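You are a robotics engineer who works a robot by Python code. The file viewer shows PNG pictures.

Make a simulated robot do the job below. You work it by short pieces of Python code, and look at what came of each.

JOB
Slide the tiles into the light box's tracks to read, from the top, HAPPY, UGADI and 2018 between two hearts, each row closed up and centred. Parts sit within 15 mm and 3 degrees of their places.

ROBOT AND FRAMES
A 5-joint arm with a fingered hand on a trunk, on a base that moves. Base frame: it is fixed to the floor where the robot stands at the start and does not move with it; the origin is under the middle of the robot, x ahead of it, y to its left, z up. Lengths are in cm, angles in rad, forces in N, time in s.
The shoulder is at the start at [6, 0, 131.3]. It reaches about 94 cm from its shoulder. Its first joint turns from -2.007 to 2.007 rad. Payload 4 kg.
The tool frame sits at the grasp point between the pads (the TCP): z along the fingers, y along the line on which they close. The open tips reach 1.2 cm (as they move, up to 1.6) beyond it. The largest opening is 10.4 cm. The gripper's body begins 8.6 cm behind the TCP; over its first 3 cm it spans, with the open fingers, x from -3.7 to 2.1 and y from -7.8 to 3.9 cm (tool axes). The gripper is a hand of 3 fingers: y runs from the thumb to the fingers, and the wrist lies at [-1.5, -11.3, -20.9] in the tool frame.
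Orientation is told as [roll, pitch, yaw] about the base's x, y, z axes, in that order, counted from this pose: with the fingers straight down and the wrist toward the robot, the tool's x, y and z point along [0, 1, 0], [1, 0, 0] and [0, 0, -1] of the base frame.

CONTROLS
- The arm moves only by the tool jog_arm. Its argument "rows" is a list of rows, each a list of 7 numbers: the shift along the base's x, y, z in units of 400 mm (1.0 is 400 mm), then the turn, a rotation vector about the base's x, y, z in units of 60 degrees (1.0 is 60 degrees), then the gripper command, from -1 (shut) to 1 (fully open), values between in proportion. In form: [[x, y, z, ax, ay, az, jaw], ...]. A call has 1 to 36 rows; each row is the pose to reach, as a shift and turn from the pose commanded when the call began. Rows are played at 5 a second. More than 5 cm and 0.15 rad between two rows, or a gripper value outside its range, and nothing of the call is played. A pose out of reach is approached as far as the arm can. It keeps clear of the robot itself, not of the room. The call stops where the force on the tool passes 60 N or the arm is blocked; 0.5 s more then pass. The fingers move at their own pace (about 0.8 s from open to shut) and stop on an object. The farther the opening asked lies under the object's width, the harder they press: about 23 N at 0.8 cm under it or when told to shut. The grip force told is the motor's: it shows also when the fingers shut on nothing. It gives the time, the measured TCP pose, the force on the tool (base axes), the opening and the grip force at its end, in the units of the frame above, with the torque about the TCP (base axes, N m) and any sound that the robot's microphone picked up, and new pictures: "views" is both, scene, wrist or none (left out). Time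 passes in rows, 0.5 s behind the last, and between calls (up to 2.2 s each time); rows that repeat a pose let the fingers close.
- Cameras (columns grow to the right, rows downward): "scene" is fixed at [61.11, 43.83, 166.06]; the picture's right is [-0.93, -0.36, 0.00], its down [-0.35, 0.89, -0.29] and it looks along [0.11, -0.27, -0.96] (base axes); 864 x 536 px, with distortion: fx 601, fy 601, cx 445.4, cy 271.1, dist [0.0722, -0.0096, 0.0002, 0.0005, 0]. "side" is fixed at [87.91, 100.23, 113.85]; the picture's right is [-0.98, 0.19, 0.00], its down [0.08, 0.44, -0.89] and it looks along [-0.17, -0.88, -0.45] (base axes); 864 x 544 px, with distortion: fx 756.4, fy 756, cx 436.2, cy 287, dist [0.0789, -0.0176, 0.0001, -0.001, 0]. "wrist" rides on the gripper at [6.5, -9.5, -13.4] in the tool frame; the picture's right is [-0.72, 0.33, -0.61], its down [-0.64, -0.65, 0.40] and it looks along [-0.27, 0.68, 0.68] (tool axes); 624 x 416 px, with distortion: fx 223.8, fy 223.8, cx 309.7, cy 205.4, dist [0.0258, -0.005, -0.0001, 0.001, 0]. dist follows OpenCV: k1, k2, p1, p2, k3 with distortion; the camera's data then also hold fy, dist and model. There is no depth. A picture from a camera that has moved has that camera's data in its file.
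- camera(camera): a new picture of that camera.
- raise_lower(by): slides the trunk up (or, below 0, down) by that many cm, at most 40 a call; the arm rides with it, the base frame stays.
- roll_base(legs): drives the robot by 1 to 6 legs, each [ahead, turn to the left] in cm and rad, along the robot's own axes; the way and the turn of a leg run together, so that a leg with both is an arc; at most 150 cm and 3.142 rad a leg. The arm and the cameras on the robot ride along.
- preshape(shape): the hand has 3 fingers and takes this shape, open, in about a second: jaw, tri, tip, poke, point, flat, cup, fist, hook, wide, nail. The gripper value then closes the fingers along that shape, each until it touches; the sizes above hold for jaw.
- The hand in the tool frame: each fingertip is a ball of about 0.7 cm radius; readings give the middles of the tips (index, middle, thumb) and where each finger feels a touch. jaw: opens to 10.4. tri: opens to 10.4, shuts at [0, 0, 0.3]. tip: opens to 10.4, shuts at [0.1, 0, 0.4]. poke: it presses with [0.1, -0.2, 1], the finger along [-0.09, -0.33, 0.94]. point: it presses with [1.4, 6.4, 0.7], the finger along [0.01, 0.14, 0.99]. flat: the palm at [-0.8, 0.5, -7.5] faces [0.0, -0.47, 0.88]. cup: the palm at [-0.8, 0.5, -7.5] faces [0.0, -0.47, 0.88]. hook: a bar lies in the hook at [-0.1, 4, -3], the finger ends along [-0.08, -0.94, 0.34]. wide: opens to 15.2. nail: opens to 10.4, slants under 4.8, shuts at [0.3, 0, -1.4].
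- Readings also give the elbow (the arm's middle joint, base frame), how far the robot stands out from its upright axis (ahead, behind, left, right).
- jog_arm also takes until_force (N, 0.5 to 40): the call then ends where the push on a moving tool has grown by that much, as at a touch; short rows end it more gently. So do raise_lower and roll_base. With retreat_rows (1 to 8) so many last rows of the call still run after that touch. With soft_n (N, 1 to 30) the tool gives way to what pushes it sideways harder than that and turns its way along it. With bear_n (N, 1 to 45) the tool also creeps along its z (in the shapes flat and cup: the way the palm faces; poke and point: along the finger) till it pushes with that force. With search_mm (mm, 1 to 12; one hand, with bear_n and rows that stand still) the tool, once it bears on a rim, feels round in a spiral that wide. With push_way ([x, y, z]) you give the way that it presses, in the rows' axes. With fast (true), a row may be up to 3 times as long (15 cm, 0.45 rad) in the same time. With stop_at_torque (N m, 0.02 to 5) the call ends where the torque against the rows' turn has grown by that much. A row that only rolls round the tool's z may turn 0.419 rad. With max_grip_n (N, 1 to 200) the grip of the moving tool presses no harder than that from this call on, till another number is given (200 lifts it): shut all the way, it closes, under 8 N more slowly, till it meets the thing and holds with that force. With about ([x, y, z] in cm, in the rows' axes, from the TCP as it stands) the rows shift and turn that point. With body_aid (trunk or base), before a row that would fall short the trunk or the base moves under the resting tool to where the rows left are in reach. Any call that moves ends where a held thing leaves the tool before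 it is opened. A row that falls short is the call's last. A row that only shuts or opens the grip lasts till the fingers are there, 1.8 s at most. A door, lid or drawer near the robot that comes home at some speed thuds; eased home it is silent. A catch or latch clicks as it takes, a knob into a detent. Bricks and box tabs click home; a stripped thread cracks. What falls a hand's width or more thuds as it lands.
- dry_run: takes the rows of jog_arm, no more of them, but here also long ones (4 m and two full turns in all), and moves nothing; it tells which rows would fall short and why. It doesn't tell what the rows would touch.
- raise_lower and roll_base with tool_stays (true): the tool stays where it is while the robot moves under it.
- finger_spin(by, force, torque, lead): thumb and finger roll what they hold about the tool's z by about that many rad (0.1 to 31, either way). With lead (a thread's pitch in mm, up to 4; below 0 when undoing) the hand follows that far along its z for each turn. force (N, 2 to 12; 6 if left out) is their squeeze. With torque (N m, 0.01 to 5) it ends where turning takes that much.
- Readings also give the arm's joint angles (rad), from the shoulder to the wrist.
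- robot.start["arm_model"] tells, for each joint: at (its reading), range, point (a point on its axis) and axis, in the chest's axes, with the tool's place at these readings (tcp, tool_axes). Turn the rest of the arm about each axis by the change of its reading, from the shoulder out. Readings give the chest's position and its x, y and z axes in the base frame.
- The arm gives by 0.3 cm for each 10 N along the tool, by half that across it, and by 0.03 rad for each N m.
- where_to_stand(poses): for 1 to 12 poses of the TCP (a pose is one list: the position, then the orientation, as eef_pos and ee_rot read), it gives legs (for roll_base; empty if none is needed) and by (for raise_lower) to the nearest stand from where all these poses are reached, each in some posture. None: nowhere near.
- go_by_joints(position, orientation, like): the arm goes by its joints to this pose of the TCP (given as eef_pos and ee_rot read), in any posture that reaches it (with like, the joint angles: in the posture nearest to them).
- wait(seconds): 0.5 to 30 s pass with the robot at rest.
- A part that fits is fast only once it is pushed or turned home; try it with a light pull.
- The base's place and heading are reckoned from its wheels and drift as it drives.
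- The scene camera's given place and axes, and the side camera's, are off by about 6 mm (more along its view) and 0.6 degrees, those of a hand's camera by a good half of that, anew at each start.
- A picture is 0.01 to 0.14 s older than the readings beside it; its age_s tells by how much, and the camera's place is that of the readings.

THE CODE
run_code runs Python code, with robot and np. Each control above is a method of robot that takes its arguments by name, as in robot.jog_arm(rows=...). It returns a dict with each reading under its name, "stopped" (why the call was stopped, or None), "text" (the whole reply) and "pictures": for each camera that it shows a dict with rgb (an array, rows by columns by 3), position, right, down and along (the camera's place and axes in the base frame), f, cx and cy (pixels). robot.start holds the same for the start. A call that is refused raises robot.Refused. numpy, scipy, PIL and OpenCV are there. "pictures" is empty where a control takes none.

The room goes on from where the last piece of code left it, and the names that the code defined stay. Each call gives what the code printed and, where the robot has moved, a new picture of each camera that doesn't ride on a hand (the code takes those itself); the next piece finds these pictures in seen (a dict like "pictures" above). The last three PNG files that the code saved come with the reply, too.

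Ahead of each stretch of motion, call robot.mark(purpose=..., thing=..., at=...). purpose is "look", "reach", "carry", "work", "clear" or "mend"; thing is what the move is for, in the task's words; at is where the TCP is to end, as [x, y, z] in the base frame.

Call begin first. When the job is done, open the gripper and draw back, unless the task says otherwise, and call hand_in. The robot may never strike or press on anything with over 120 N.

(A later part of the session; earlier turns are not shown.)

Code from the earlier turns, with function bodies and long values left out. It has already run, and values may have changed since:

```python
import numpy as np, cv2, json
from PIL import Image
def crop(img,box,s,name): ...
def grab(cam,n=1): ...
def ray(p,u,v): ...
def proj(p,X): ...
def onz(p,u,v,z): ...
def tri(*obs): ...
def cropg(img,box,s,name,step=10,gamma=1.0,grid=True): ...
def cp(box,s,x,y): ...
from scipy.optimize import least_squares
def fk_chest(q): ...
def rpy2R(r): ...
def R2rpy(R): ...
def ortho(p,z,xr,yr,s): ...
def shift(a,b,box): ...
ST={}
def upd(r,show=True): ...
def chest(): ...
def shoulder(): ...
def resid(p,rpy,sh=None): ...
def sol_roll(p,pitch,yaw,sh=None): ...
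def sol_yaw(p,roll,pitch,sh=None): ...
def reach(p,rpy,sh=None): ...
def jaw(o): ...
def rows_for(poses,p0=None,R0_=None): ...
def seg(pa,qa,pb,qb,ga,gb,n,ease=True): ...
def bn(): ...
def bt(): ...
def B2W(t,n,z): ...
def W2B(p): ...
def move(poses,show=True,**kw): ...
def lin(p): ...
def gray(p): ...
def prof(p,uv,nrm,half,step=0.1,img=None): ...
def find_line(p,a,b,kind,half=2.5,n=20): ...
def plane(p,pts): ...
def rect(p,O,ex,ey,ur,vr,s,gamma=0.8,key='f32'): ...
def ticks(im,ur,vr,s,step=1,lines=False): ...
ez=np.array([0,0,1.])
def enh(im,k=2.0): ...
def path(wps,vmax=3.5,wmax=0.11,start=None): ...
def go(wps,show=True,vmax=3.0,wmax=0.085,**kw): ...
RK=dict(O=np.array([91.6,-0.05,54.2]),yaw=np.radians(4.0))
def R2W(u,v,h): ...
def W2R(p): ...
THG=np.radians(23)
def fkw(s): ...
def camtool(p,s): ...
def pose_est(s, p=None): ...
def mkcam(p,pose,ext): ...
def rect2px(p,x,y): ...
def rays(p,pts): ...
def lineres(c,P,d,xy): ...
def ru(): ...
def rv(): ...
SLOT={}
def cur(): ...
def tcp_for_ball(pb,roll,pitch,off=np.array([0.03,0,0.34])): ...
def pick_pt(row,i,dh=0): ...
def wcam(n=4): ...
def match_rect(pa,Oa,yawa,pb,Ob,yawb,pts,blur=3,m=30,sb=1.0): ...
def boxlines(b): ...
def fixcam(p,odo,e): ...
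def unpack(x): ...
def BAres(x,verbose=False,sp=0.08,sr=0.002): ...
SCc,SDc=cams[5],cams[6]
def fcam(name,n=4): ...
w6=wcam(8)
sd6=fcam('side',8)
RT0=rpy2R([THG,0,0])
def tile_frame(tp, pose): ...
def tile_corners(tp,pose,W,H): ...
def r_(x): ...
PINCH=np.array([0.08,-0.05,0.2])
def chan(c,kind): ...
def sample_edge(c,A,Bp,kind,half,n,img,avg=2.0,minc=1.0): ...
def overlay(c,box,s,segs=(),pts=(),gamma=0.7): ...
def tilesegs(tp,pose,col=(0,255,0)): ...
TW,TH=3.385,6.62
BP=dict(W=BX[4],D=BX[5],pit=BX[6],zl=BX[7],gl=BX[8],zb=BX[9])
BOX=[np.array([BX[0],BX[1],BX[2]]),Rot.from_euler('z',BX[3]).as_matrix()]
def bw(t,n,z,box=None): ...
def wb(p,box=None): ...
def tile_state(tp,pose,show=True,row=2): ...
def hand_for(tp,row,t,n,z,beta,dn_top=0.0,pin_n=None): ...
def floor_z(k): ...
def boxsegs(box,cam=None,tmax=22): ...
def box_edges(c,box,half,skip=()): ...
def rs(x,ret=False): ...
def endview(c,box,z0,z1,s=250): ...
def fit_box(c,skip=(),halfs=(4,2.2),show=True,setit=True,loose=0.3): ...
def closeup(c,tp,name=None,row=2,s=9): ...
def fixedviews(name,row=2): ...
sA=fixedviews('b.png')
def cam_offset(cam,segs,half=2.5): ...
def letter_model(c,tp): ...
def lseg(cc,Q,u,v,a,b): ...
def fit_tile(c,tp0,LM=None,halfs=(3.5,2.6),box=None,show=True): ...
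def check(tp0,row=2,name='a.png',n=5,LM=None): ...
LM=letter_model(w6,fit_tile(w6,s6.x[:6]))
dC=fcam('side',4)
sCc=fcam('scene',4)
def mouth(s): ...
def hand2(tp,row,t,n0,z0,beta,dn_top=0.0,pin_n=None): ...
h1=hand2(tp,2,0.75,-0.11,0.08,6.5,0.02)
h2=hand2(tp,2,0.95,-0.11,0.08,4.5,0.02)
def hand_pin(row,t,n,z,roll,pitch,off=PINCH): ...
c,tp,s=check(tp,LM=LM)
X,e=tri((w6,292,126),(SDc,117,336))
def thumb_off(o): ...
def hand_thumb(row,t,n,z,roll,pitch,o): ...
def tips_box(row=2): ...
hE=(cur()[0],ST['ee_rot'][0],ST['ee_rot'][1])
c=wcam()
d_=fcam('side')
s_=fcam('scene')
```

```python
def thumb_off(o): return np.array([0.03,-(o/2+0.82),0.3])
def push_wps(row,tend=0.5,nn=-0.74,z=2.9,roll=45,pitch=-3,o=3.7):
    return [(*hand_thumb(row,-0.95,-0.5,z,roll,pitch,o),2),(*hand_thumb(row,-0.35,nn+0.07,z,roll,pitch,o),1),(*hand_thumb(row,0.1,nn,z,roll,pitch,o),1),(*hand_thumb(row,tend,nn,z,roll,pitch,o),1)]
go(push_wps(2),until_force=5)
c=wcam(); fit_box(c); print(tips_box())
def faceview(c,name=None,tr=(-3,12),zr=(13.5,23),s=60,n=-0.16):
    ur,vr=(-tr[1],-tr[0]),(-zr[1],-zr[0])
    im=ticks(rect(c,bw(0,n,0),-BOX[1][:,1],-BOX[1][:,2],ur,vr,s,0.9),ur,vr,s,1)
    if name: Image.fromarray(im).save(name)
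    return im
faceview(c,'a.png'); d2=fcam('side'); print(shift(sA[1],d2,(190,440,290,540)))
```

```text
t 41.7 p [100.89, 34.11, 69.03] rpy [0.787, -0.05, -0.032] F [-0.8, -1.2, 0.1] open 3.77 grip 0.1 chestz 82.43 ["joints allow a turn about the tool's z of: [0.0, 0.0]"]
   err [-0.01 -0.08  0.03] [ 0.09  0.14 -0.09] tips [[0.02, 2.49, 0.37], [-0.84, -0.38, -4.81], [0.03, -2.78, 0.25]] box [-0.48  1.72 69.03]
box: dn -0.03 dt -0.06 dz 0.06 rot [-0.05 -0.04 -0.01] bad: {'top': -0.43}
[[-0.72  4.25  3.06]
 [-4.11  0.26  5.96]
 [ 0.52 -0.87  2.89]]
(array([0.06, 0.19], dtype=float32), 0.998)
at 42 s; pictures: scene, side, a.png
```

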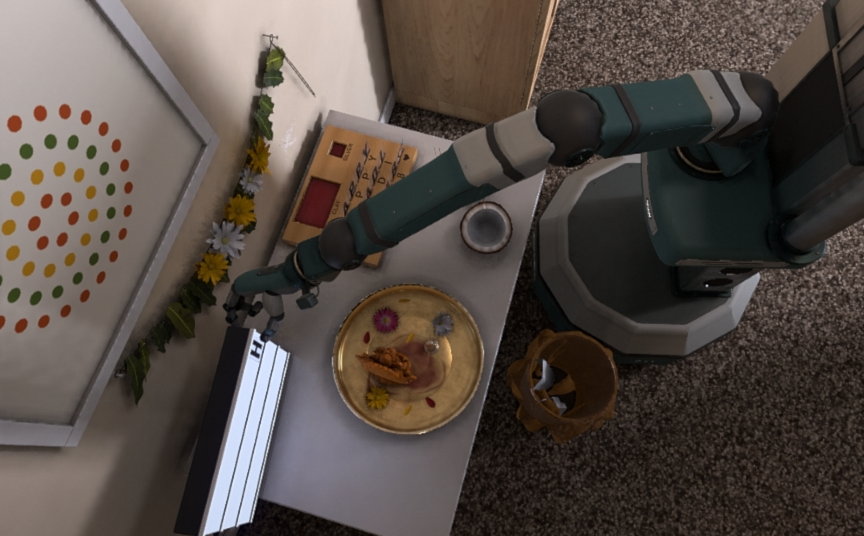

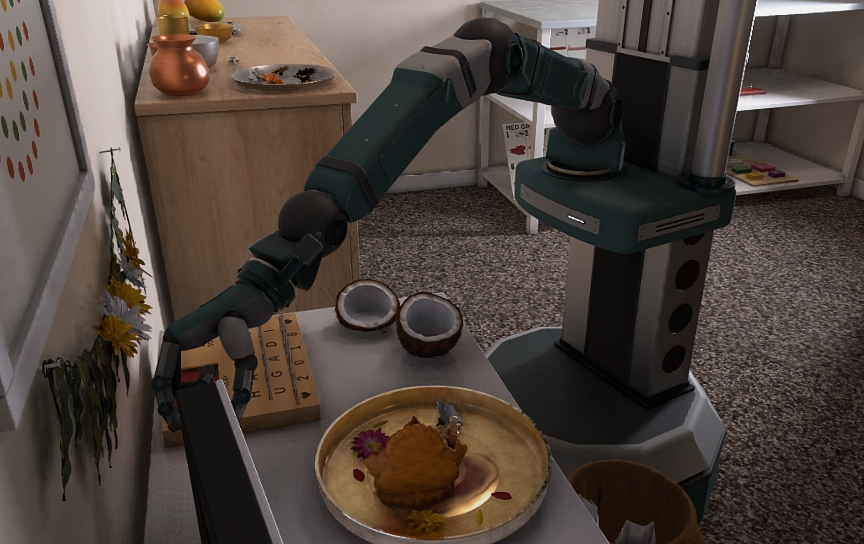

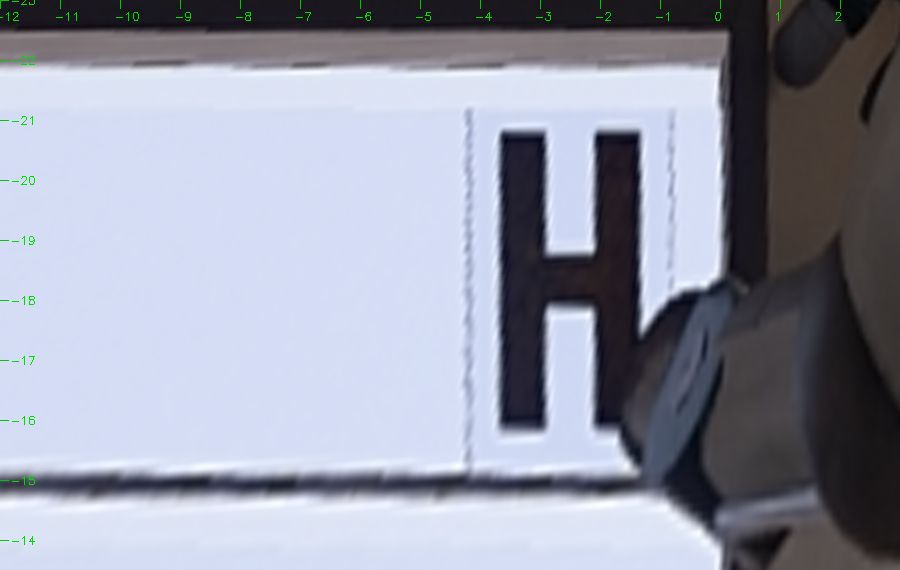

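```python
OP=1.3
def pick_pt(row,i,thg,dh=0,du=0,dv=0):
    ch,u,v=SLOT[row,i]; return tcp_for_ball(R2W(u+1.07+du,v+dv,3.55+dh),thg,0,PINCH)
def set_thg(d):
    global THG,RT0
    THG=np.radians(d); RT0=rpy2R([THG,0,0])
def retreat_wps(row):
    return [(*hand_thumb(row,-0.8,-1.5,3.1,43,-3,3.7),2)]
def to_pick_wps(row_from,row,i,op=OP,du=0,dv=0):
    z=max(floor_z(row_from)+4.5,12.5) if row_from<2 else 16.5
    hov=pick_pt(row,i,THG,3.2,du,dv)
    return [(bw(-7,-1.2,z),np.radians(36),0,jaw(2.0),3),(hov+[0,1.5,1.2],THG,0,jaw(op),None),(pick_pt(row,i,THG,2.2,du,dv),THG,0,jaw(op),2),(pick_pt(row,i,THG,0,du,dv),THG,0,jaw(op),3)]
def rackview(row,i,name='a.png'):
    c=wcam(3); d_=fcam('side',3); ch,u,v=SLOT[row,i]; p,R=cur()
    ur,vr=(u-3.5,u+4.5),(-6.5,1); a=ticks(rect(c,R2W(0,v,0),ru(),-ez,ur,vr,80,0.7),ur,vr,80)
    x,y=proj(d_,p)[0].astype(int); b=cropg(d_['rgb'],(x-35,y-35,x+35,y+25),10,None,gamma=0.7)
    h=min(a.shape[0],b.shape[0]); Image.fromarray(np.hstack([a[:h],b[:h]])).save(name)
    print('pinch in rack',W2R(p+R@PINCH),'slot',SLOT[row,i],'misalign %.1f'%np.degrees(RK['yaw']-ST['ee_rot'][2])); return c
set_thg(25)
robot.mark(purpose='reach',thing='tile A',at=pick_pt(0,1,THG).tolist())
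go(retreat_wps(2)+to_pick_wps(2,0,1))
c=rackview(0,1)
```

```text
t 45.6 p [99.62, 2.46, 57.41] rpy [0.437, -0.009, -0.16] F [0.2, -0.2, -0.1] open 1.31 grip 0.2 chestz 82.43 ["joints allow a turn about the tool's z of: [0.0, 0.0]"]
   err [ 0.17 -0.25  0.11] [ 0.04 -0.52  0.08] tips [[0.03, 1.41, 0.42], [-0.94, -0.34, -4.7], [0.01, -1.54, 0.3]] box [-31.08  -6.46  57.41]
pinch in rack [-3.06  8.43  3.68] slot ('A', -4.31, 8.25) misalign 13.4
at 46 s; pictures: scene, side, a.png
```

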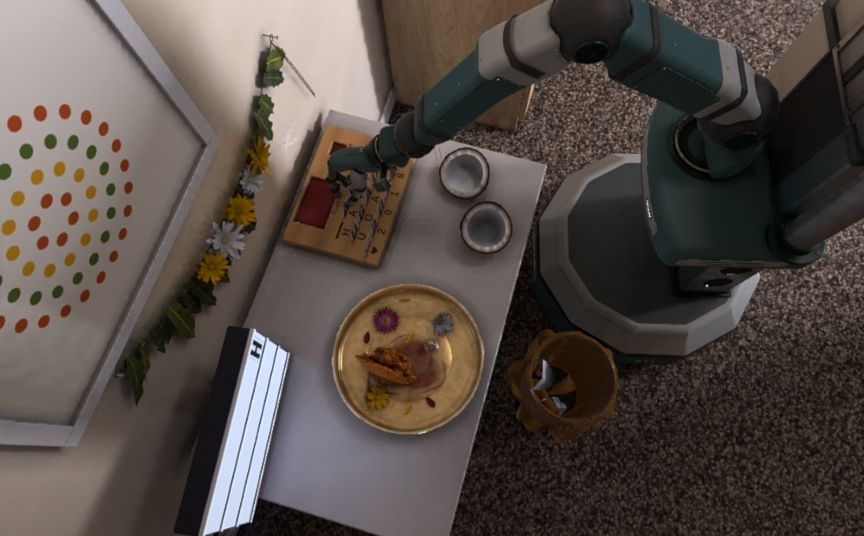

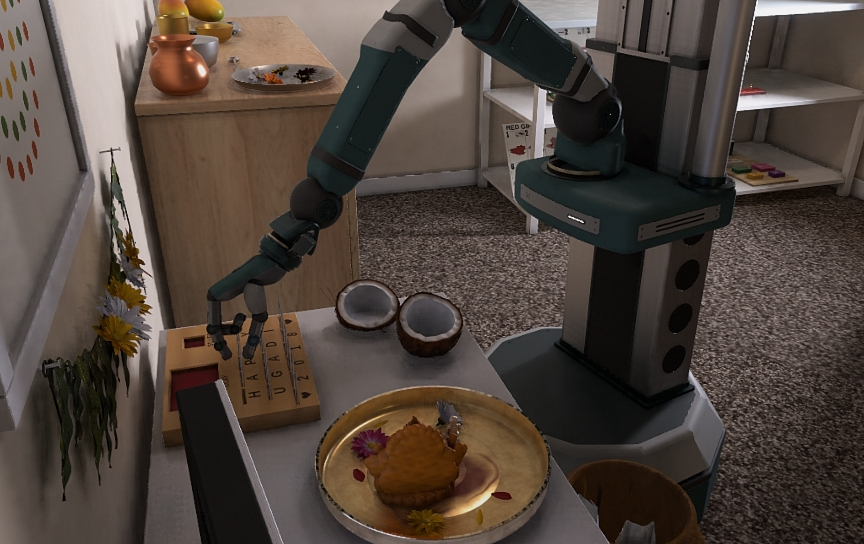

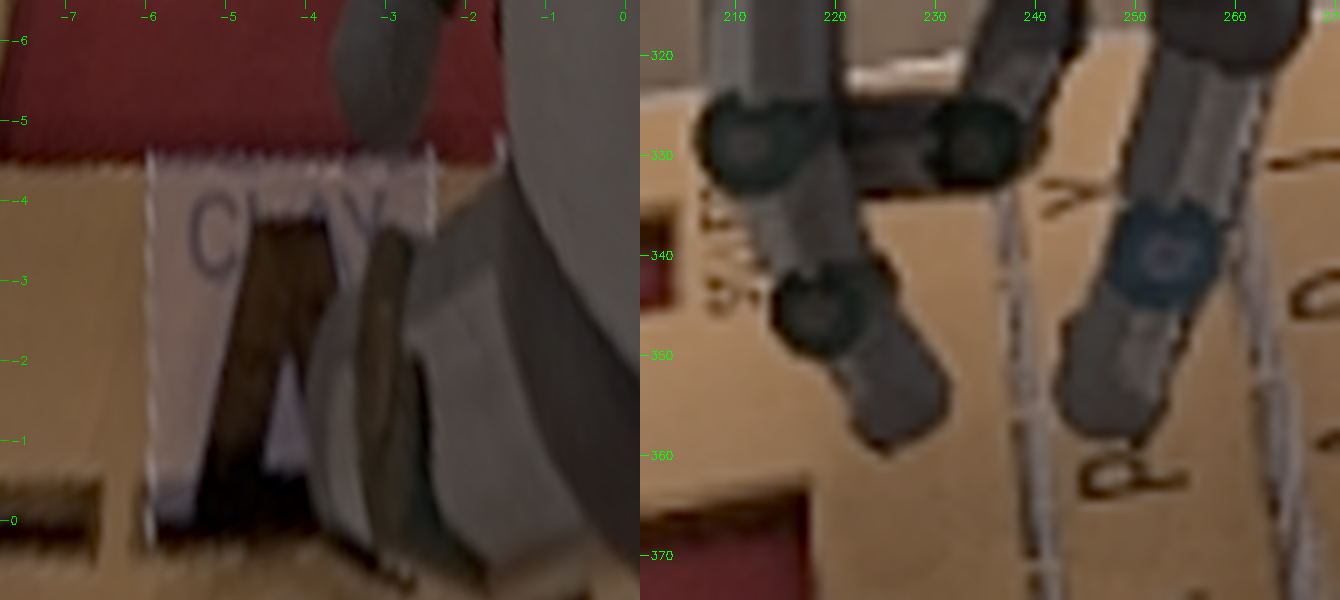

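```python
for k,(ch,u,v) in list(SLOT.items()): SLOT[k]=(ch,u,v-0.12)
def close_wps(row,i,du=0,dv=0,dh=0):
    pp=pick_pt(row,i,THG,dh,du,dv); return [(pp,THG,0,jaw(0.6),1),(pp,THG,0,-1,1),(pp,THG,0,-1,2)]
def tp_guess(yaw=7,tilt=2.5): return np.array([-0.25,1.15,-1.95,0,np.radians(tilt),np.radians(yaw)])
def carry_wps(row,i,trk,hA):
    p=cur()[0]; mid=bw(-9,-2.0,floor_z(trk)+5.8+(2.5 if trk==0 else 0))
    return [(p+[0,0,2.5],THG,0,-1,3),(p+[-0.15,1.3,5.3],THG,0,-1,2),(mid,(THG+hA[1])/2,hA[2]/2,-1,None),(*hA,-1,4)]
go(close_wps(0,1,du=0.1)); c5=wcam(3)
tp5=fit_tile(c5,np.array([-0.25,1.15,-1.95,0,0,np.radians(13)]))
robot.mark(purpose='carry',thing='tile A to the top track',at=bw(-3.8,-0.5,floor_z(2)+5.5).tolist())
hA=hand2(tp_guess(9),2,-1.0,-0.45,0.6,6)
go(carry_wps(0,1,2,hA))
c=wcam(6); fit_box(c); tp=fit_tile(c,tp_guess(9),halfs=(4.5,3.5,2.6)); s=tile_state(tp,c['pose']); closeup(c,tp,'a.png')
Image.fromarray(overlay(c5,(250,200,340,295),9,tilesegs(tp5,c5['pose']))).save('b.png')
```

```text
t 47.1 p [99.33, 2.74, 57.28] rpy [0.441, 0.002, -0.164] F [-0.2, -0.1, 0.3] open 0.05 grip 3.2 chestz 82.43 ['mean force: [0.1, 0.31, -0.07]', 'touch: [[-0.03, 0.08, 0.45], -, [0.13, -0.13, 0.36]]', "joints allow a turn about the tool's z of: [0.0, 0.0]"]
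   err [-0.01  0.14 -0.02] [ 0.27  0.11 -0.1 ] tips [[0.12, 0.52, 0.43], [-0.86, -0.3, -5.16], [-0.06, -0.69, 0.27]] box [-30.74  -6.69  57.28]
numpy/_core/fromnumeric.py:3860: RuntimeWarning: Mean of empty slice.
  return _methods._mean(a, axis=axis, dtype=dtype,
numpy/_core/_methods.py:144: RuntimeWarning: invalid value encountered in scalar divide
  ret = ret.dtype.type(ret / rcount)
tile: in-plane -0.0 tilt 0.0 yaw 13.0 | pinch 0.68 from right, 1.51 from top | mad nan out 0 n [0, 0, 0, 0] 0
t 50.9 p [99.65, 29.65, 71.31] rpy [0.543, -0.026, 0.082] F [-0.3, 0.2, 0.1] open 0.05 grip 3.2 chestz 82.43 ['touch: [[0.09, -0.04, 0.28], -, [0.11, -0.05, 0.32]]', "joints allow a turn about the tool's z of: [0.0, 0.0]"]
   err [-0.04 -0.12  0.06] [-0.16  0.07  0.03] tips [[0.12, 0.52, 0.43], [-0.9, -0.31, -5.29], [-0.06, -0.69, 0.27]] box [-4.56 -0.47 71.31]
box: dn -0.06 dt -0.05 dz 0.01 rot [ 0.1  -0.01  0.01] bad: {}
tile: in-plane -0.4 tilt 1.5 yaw 10.2 | pinch 0.70 from right, 1.69 from top | mad 0.09 out 2 n [9, 5, 8, 8] 0
  BL [-1.17 -0.43  0.75] TL [-1.78 -0.52  7.34] pinch [-4.29 -0.39  5.41] beta 5.3 toe-out 2.4
at 51 s; pictures: scene, side, a.png, b.png
```

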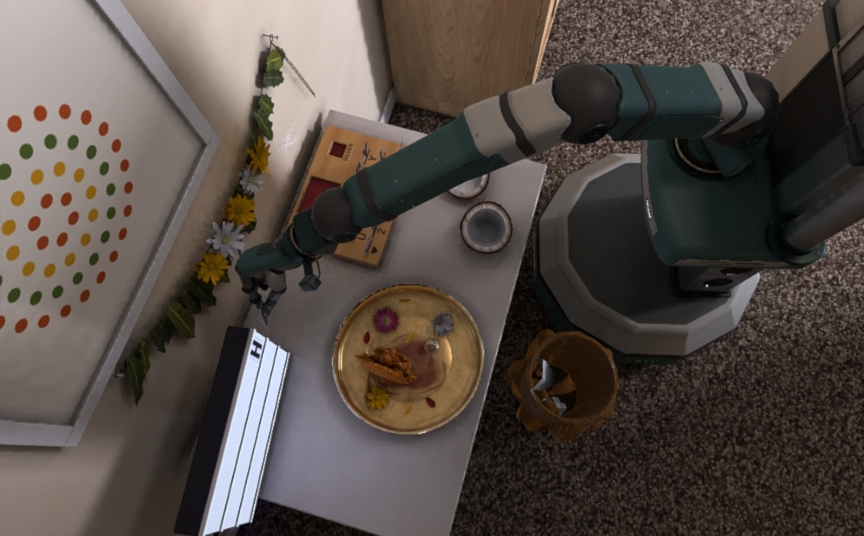

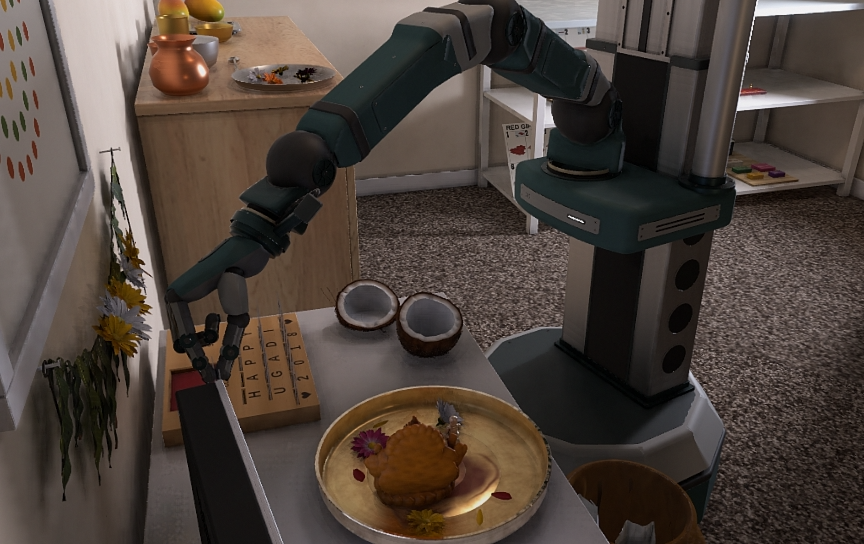

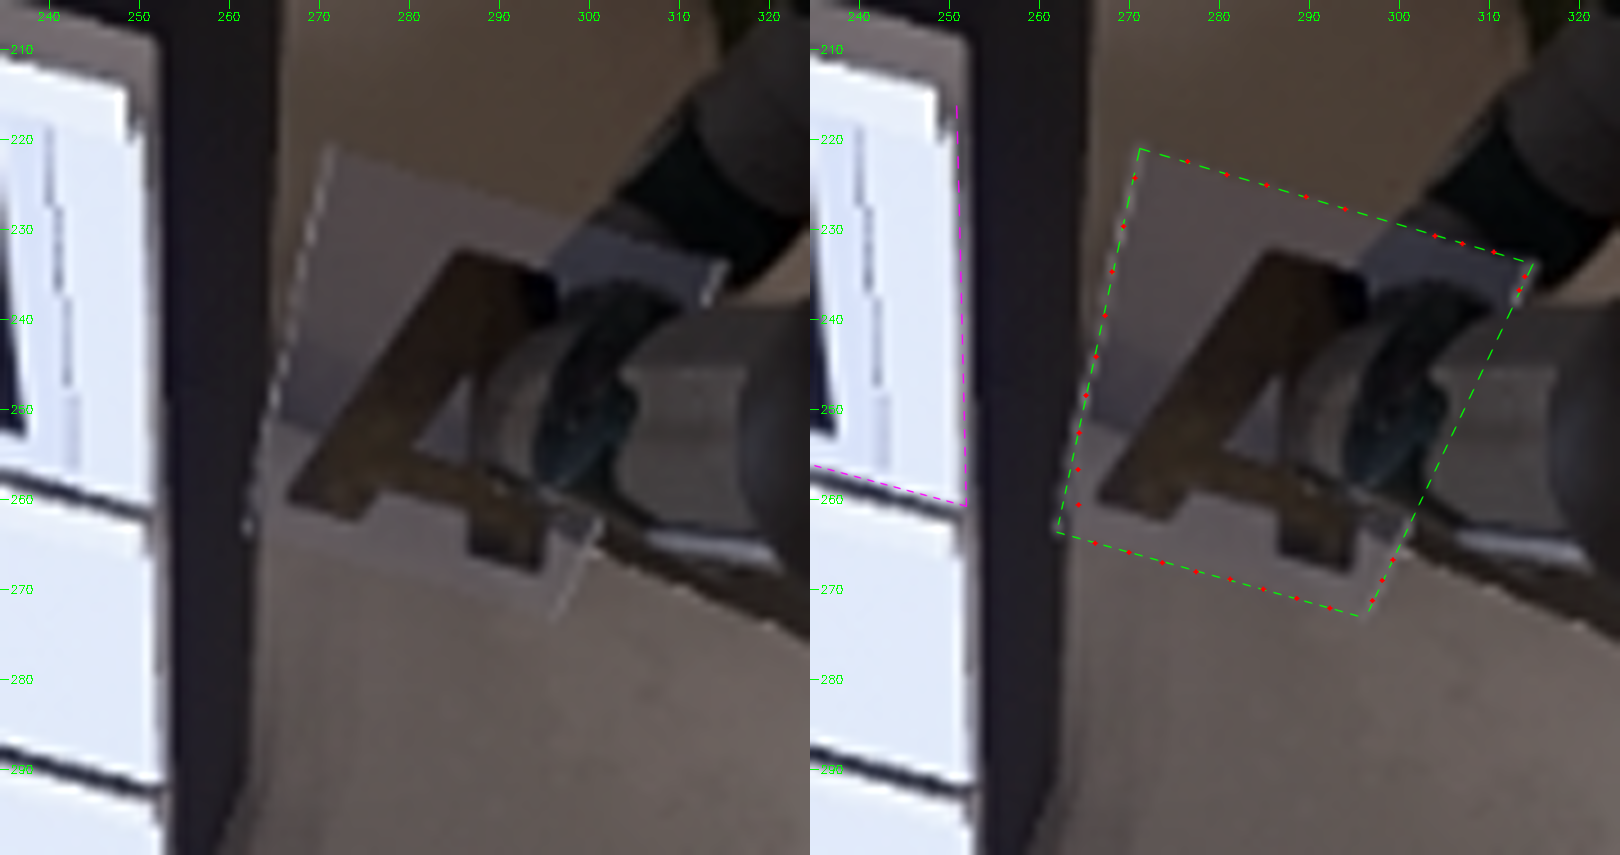

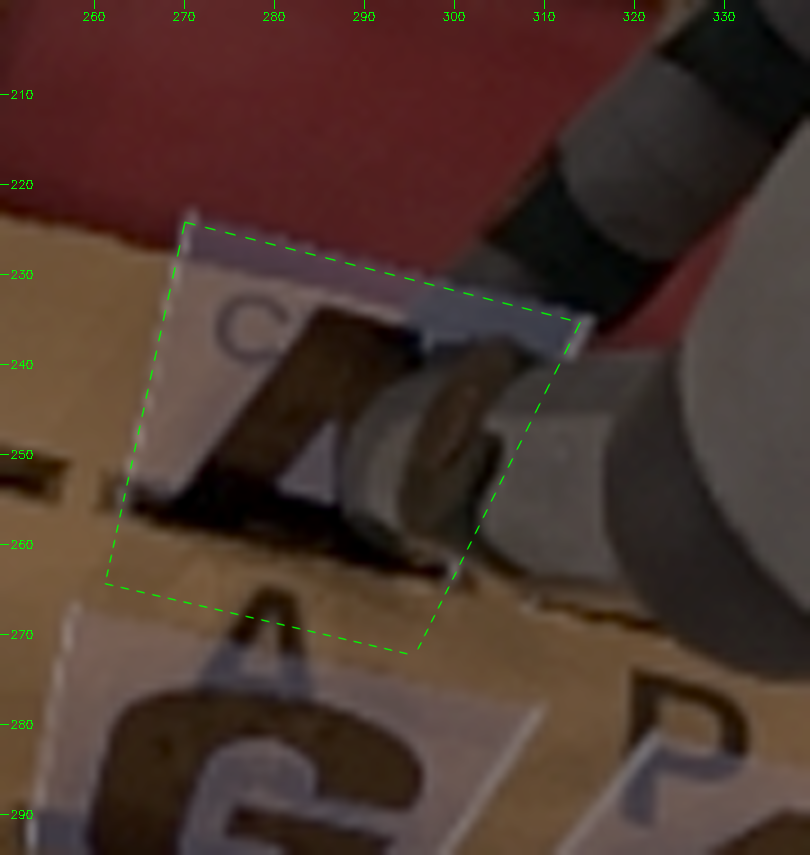

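```python
LM=letter_model(c,tp); tpA=tp.copy(); cA2=c
def sidecheck(c,tp,name='b.png'):
    d_=fcam('side',6); Hb=3*BP['pit']+BP['web']; img=chan(d_,'gray'); A=[];b=[]
    for P0,P1,kind in [(bw(0.7,BP['dif'],Hb),bw(4,BP['dif'],Hb),'down'),(bw(0.7,-BP['gl'],Hb),bw(4,-BP['gl'],Hb),'up'),(bw(0,3.2,Hb),bw(0,1.6,Hb),'down')]:
        p=sample_edge(d_,P0,P1,kind,2.5,4,img,1.5,5); uv=proj(d_,[P0,P1]); d=(uv[1]-uv[0])/np.linalg.norm(uv[1]-uv[0]); nr=np.array([-d[1],d[0]]); A.append(nr); b.append(np.median((p-uv[0])@nr))
    off=np.linalg.lstsq(np.array(A),np.array(b),rcond=None)[0]; d_['cx']+=off[0]; d_['cy']+=off[1]
    u,v=proj(d_,bw(-2,0,22))[0].astype(int); box=(u-15,v-20,u+15,v+15)
    Image.fromarray(np.hstack([overlay(d_,box,22,gamma=0.5),overlay(d_,box,22,tilesegs(tp,c['pose']),gamma=0.5)])).save(name)
sidecheck(c,tp)
def land_wps(tp,row,beta,t=0.4,press=-0.06):
    return [(*hand2(tp,row,-0.25,-0.38,0.52,beta,0.02),-1,1),(*hand2(tp,row,t-0.05,-0.33,0.5,beta,0.02),-1,1),(*hand2(tp,row,t,press,0.47,beta,0.02),-1,2),(*hand2(tp,row,t+0.05,press,0.08,beta,0.02),-1,2)]
robot.mark(purpose='work',thing='slide tile A into the top track',at=bw(-0.9,-0.1,floor_z(2)+5.2).tolist())
go(land_wps(tp,2,7.5))
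c,tp,s=check(tp,LM=LM); print(mouth(s)); print(mouth(tile_state(tpA,c['pose'])))
```

```text
t 52.6 p [99.76, 31.34, 70.46] rpy [0.584, 0.0, 0.054] F [1.6, -0.4, -0.2] open 0.05 grip 3.0 chestz 82.43 ['touch: [[0.15, 0.03, 0.33], -, [0.14, -0.1, 0.37]]', "joints allow a turn about the tool's z of: [0.0, 0.0]"]
   err [ 0.02  0.17 -0.1 ] [ 0.36 -0.09 -0.04] tips [[0.12, 0.52, 0.43], [-0.9, -0.31, -5.29], [-0.06, -0.69, 0.27]] box [-2.93  0.01 70.46]
box: dn -0.01 dt 0.04 dz 0.01 rot [ 0.06 -0.07  0.02] bad: {}
tile: in-plane 0.4 tilt 2.1 yaw 12.2 | pinch 0.71 from right, 1.71 from top | mad 0.05 out 0 n [1, 5, 8, 6] 22
  BL [ 0.57 -0.18  0.17] TL [-0.41 -0.09  6.72] pinch [-2.8   0.01  4.62] beta 8.6 toe-out 2.7
(array([ 0.  , -0.16,  0.09]), array([ 0.  , -0.11,  6.78]))
  BL [ 0.53 -0.04  0.11] TL [-0.37 -0.01  6.67] pinch [-2.8   0.01  4.62] beta 7.8 toe-out 0.6
(array([ 0.  , -0.03,  0.04]), array([ 0.  , -0.02,  6.72]))
at 53 s; pictures: scene, side, b.png, a.png
```

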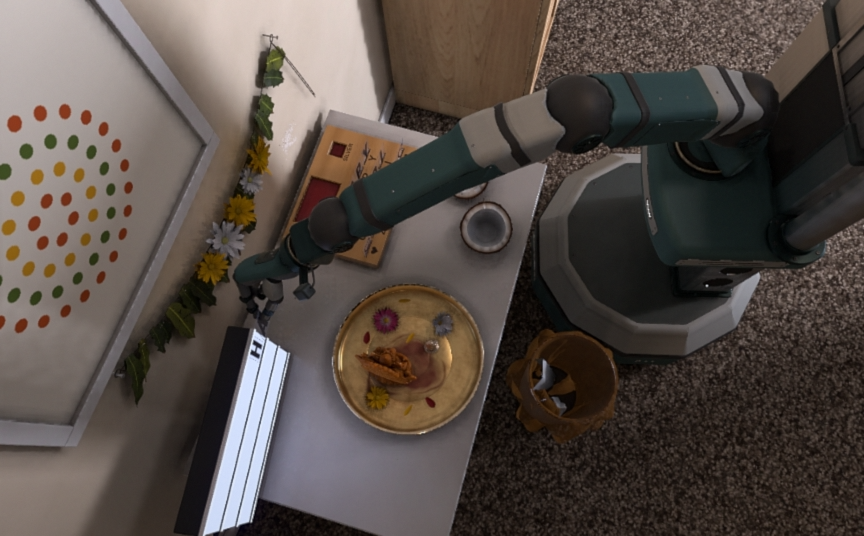

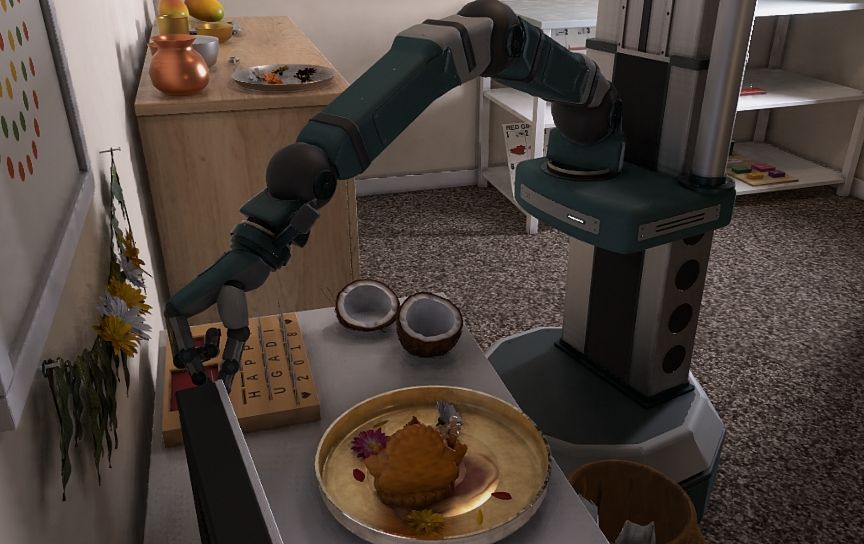

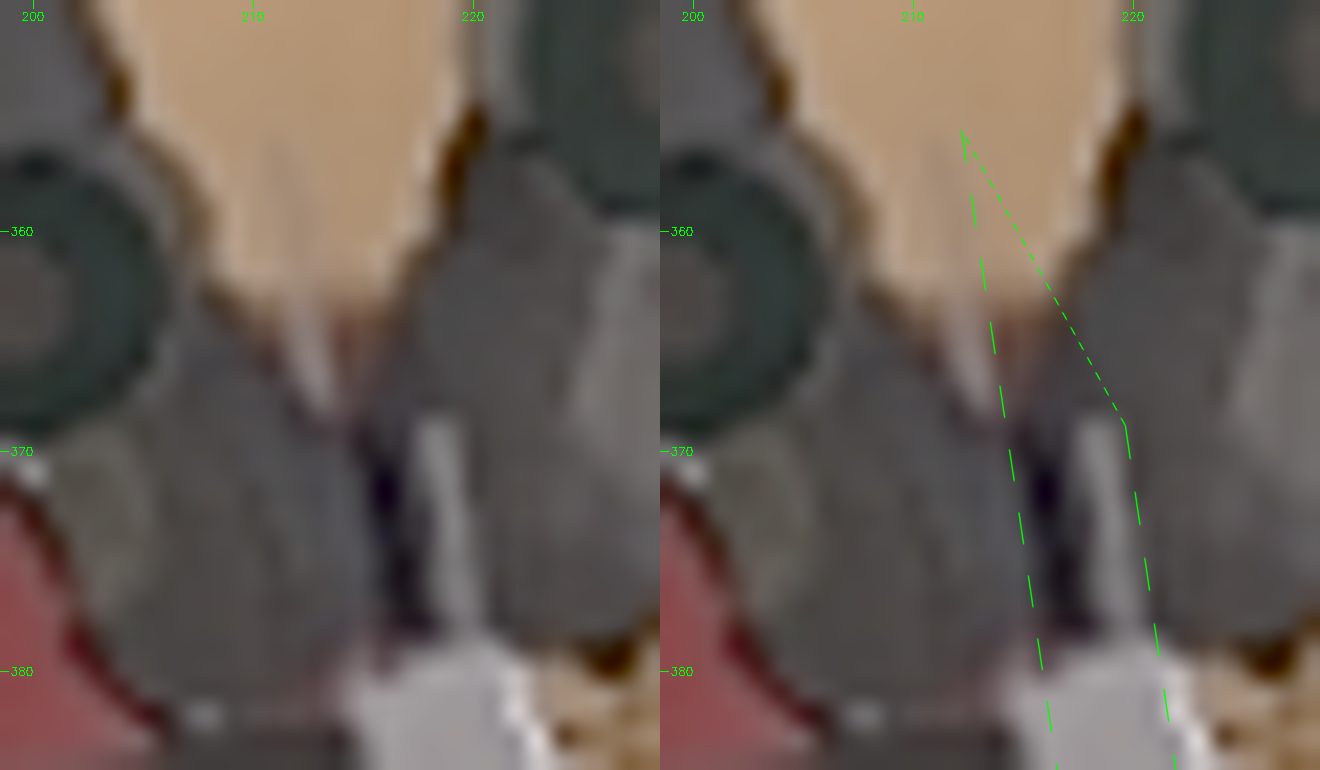

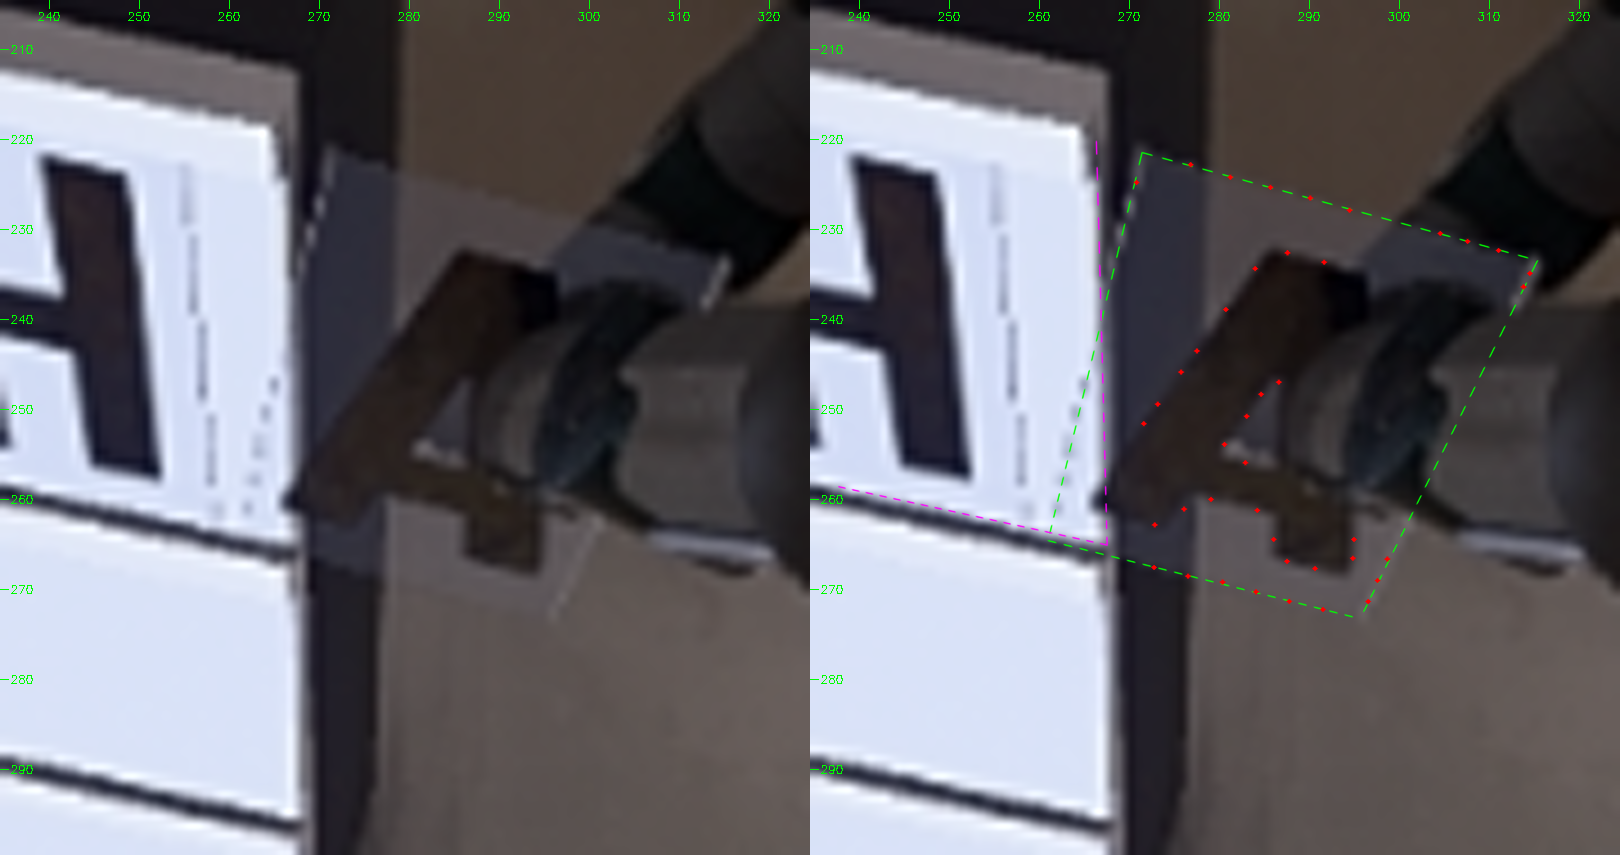

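```python
def slide_wps(tp,s,row,n0=-0.125,z0=0.08,tend=-0.85):
    b0=s['beta']; b1=max(min(b0,5.0),b0-2.2); tb=0.28+TH*np.sin(np.radians(b1))
    h1=hand2(tp,row,(s['BL'][0]+tb)/2,n0,z0,(b0+b1)/2,0.02); h2=hand2(tp,row,tb,n0,z0,b1,0.02)
    s2=tile_state(tp,(h2[0],rpy2R(sol_yaw(*h2))),False,row); up=np.linalg.norm(s['TL']-s['BL'])
    cc,Q=tile_frame(tp,(np.zeros(3),np.eye(3))); pin=Q.T@(PINCH-cc); zf=0.09+TH/2+pin[2]+0.0
    ro=max(h2[1]-np.radians(1.5),np.radians(24))
    return [(*h1,-1,1),(*h2,-1,2),(*hand_pin(row,(s2['pin'][0]+tend)/2,-0.10,(s2['pin'][2]+zf)/2+0.02,(h2[1]+ro)/2,h2[2]),-1,1),(*hand_pin(row,tend,-0.17,zf,ro,h2[2]),-1,2)]
W=slide_wps(tp,s,2)
for w in W: tile_state(tp,(w[0],rpy2R(sol_yaw(*w[:3]))))
go(W,until_force=5)
c=wcam(5); fit_box(c); tp=fit_tile(c,tp+[0,0,0,np.radians(-2),0,np.radians(-6)],LM,halfs=(4.5,3.5,2.6)); s=tile_state(tp,c['pose']); closeup(c,tp,'a.png'); print(mouth(s))
```

```text
BL [ 0.79 -0.18  0.18] TL [-0.07 -0.1   6.75] pinch [-2.49  0.05  4.7 ] beta 7.5 toe-out 3.8
  BL [ 1.01 -0.21  0.19] TL [ 0.28 -0.13  6.77] pinch [-2.18  0.08  4.77] beta 6.4 toe-out 5.0
  BL [ 1.61 -0.46  0.29] TL [ 0.96 -0.35  6.87] pinch [-1.51 -0.1   4.9 ] beta 5.6 toe-out 6.0
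  BL [ 2.21 -0.59  0.34] TL [ 1.65 -0.46  6.93] pinch [-0.85 -0.17  5.  ] beta 4.9 toe-out 7.0
t 54.3 p [99.16, 33.31, 70.89] rpy [0.517, -0.012, 0.136] F [0.5, -0.1, 0.0] open 0.05 grip 3.0 chestz 82.43 ['touch: [[0.18, 0.08, 0.37], -, [0.13, -0.14, 0.26]]', "joints allow a turn about the tool's z of: [0.0, 0.0]"]
   err [-0.02  0.11 -0.  ] [-0.2  -0.    0.31] tips [[0.12, 0.52, 0.43], [-0.9, -0.31, -5.29], [-0.06, -0.69, 0.27]] box [-0.88 -0.15 70.89]
box: dn 0.02 dt 0.05 dz 0.05 rot [ 0.08 -0.07  0.01] bad: {'face2': 0.54}
tile: in-plane -2.5 tilt 1.0 yaw 5.9 | pinch 0.72 from right, 1.73 from top | mad 0.06 out 1 n [0, 5, 3, 2] 22
  BL [ 2.05 -0.23  0.15] TL [ 1.82 -0.24  6.76] pinch [-0.78 -0.19  4.94] beta 1.9 toe-out 1.0
(array([ 0.  , -0.19,  0.08]), array([ 0. , -0.2,  6.7]))
at 54 s; pictures: scene, side, a.png
```

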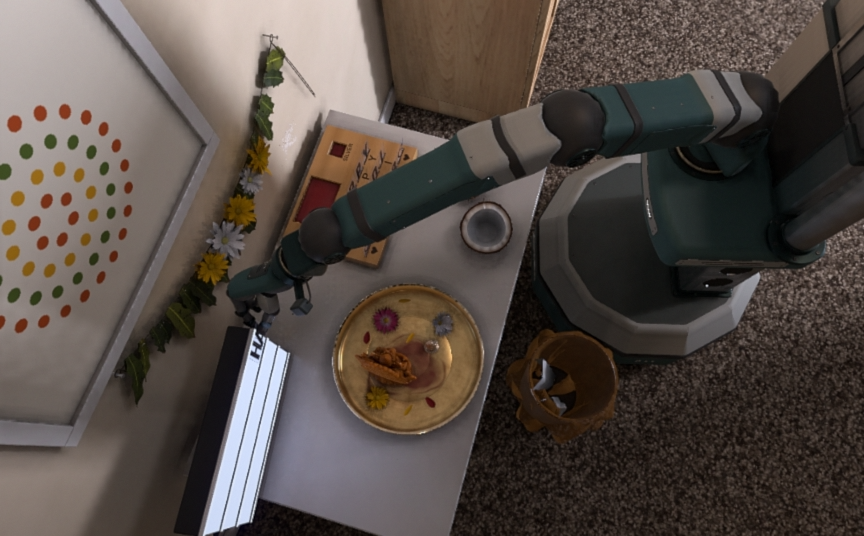

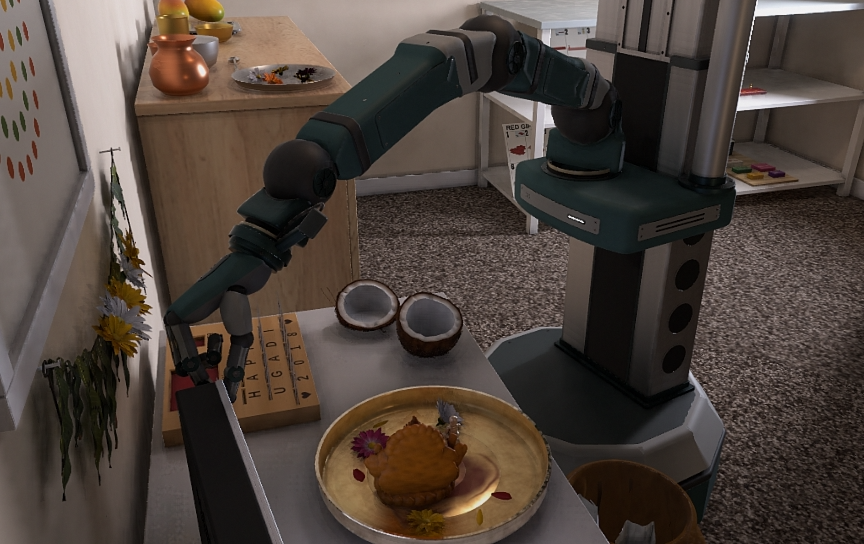

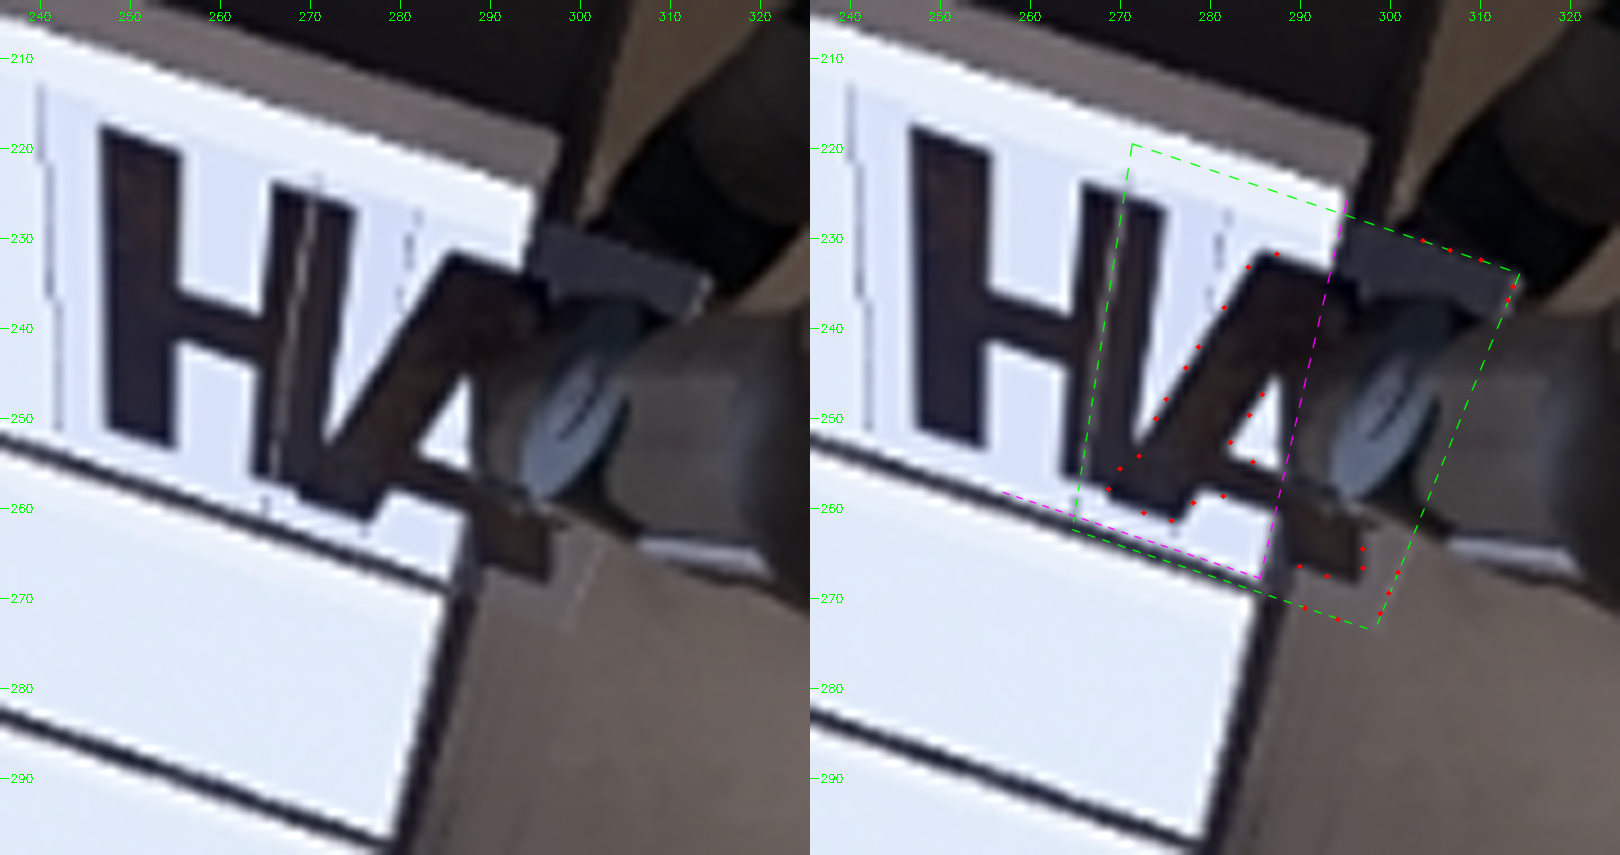

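```python
faceview(c,'a.png',tr=(-2.5,6),zr=(14,22.5),s=120,n=-0.12)
cO=c; tpO=tp.copy()
print(upd(robot.wait(seconds=1.0))['text'])
def zoomcols(p,box): 
    g=p['f32'][...,2]; 
    for y in range(box[1],box[3]): print(y,g[y,box[0]:box[2]].astype(int))
zoomcols(sd6,(200,342,216,364))
```

```text
t 55.3 p [99.18, 33.3, 70.9] rpy [0.516, -0.011, 0.134] F [-0.1, 0.3, -0.4] open 0.05 grip 3.1 chestz 82.43 ['mean force: [0.14, -0.34, -0.02]', 'touch: [[0.09, 0.17, 0.43], -, [0.05, -0.07, 0.26]]']
time: 55.3
eef_pos: [99.18, 33.3, 70.9]
ee_rot: [0.516, -0.011, 0.134]
force: [-0.1, 0.3, -0.4]
mean force: [0.14, -0.34, -0.02]
torque: [-0.02, -0.01, -0.02]
opening: 0.05
finger_force: 3.1
shape: tip
fingertips: [[0.12, 0.52, 0.43], [-0.9, -0.31, -5.29], [-0.06, -0.69, 0.27]]
touch: [[0.09, 0.17, 0.43], -, [0.05, -0.07, 0.26]]
joint angles: [-0.384, 1.058, 0.0, 0.834, 0.0, 0.438, 0.749]
elbow: [62.97, -2.47, 95.98]
trunk travel left (down, up): [-33.6, 65.4]
robot x, y, heading: [33.27, -24.75, 0.323]
stands out: [84.3, 28.6, 36.3, 32.6]
chest position: [33.28, -24.82, 82.43]
chest axes: [[0.9479, 0.3187, -0.0001], [-0.3187, 0.9479, -0.0002], [0.0, 0.0002, 1.0]]
342 [21 26 23 33 61 62 80 57 28 20 11  9  1  0  0 18]
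343 [20 24 21 27 46 60 78 69 36 55 64 69 72 27 51 73]
344 [21 16  8 14 42 61 67 79 53 73 35 47 14 54 76 68]
345 [ 8  5  9  9 39 59 61 60 21 38 41 69 30 55 66 62]
346 [40 40 52 56 66 59 52 70 40 41 59 65 61 63 61 60]
347 [75 72 71 72 72 45 50 73 74 69 64 61 61 58 59 60]
348 [63 63 61 64 69 49 59 64 70 64 61 59 59 57 58 58]
349 [61 63 62 63 70 63 66 61 72 63 59 59 58 56 56 56]
350 [62 62 61 62 68 65 43 56 70 63 59 58 57 55 56 56]
351 [62 62 62 61 67 70 34 53 69 64 58 56 55 53 55 55]
352 [63 62 61 60 64 71 45 44 68 65 57 55 55 54 55 55]
353 [62 62 60 60 62 71 56 39 62 66 58 55 54 53 54 55]
354 [61 61 60 60 61 66 63 34 60 67 59 55 53 52 52 54]
355 [60 60 59 59 59 64 68 40 51 67 59 55 54 53 53 54]
356 [58 58 58 58 57 61 67 40 47 68 61 56 55 54 54 53]
357 [58 58 57 57 57 59 66 52 37 65 63 57 54 53 54 54]
358 [58 58 57 57 56 58 65 57 31 60 64 57 55 53 53 54]
359 [59 58 57 56 56 57 62 60 40 54 63 57 55 54 53 54]
360 [58 57 56 56 56 56 61 61 46 60 65 58 56 53 53 54]
361 [57 57 56 56 57 57 59 64 50 52 64 61 58 57 56 57]
362 [58 57 57 57 57 57 59 64 57 49 65 63 57 52 49 46]
363 [59 60 58 59 60 57 54 57 52 43 54 44 38 36 33 31]
at 55 s; pictures: scene, side, a.png
```

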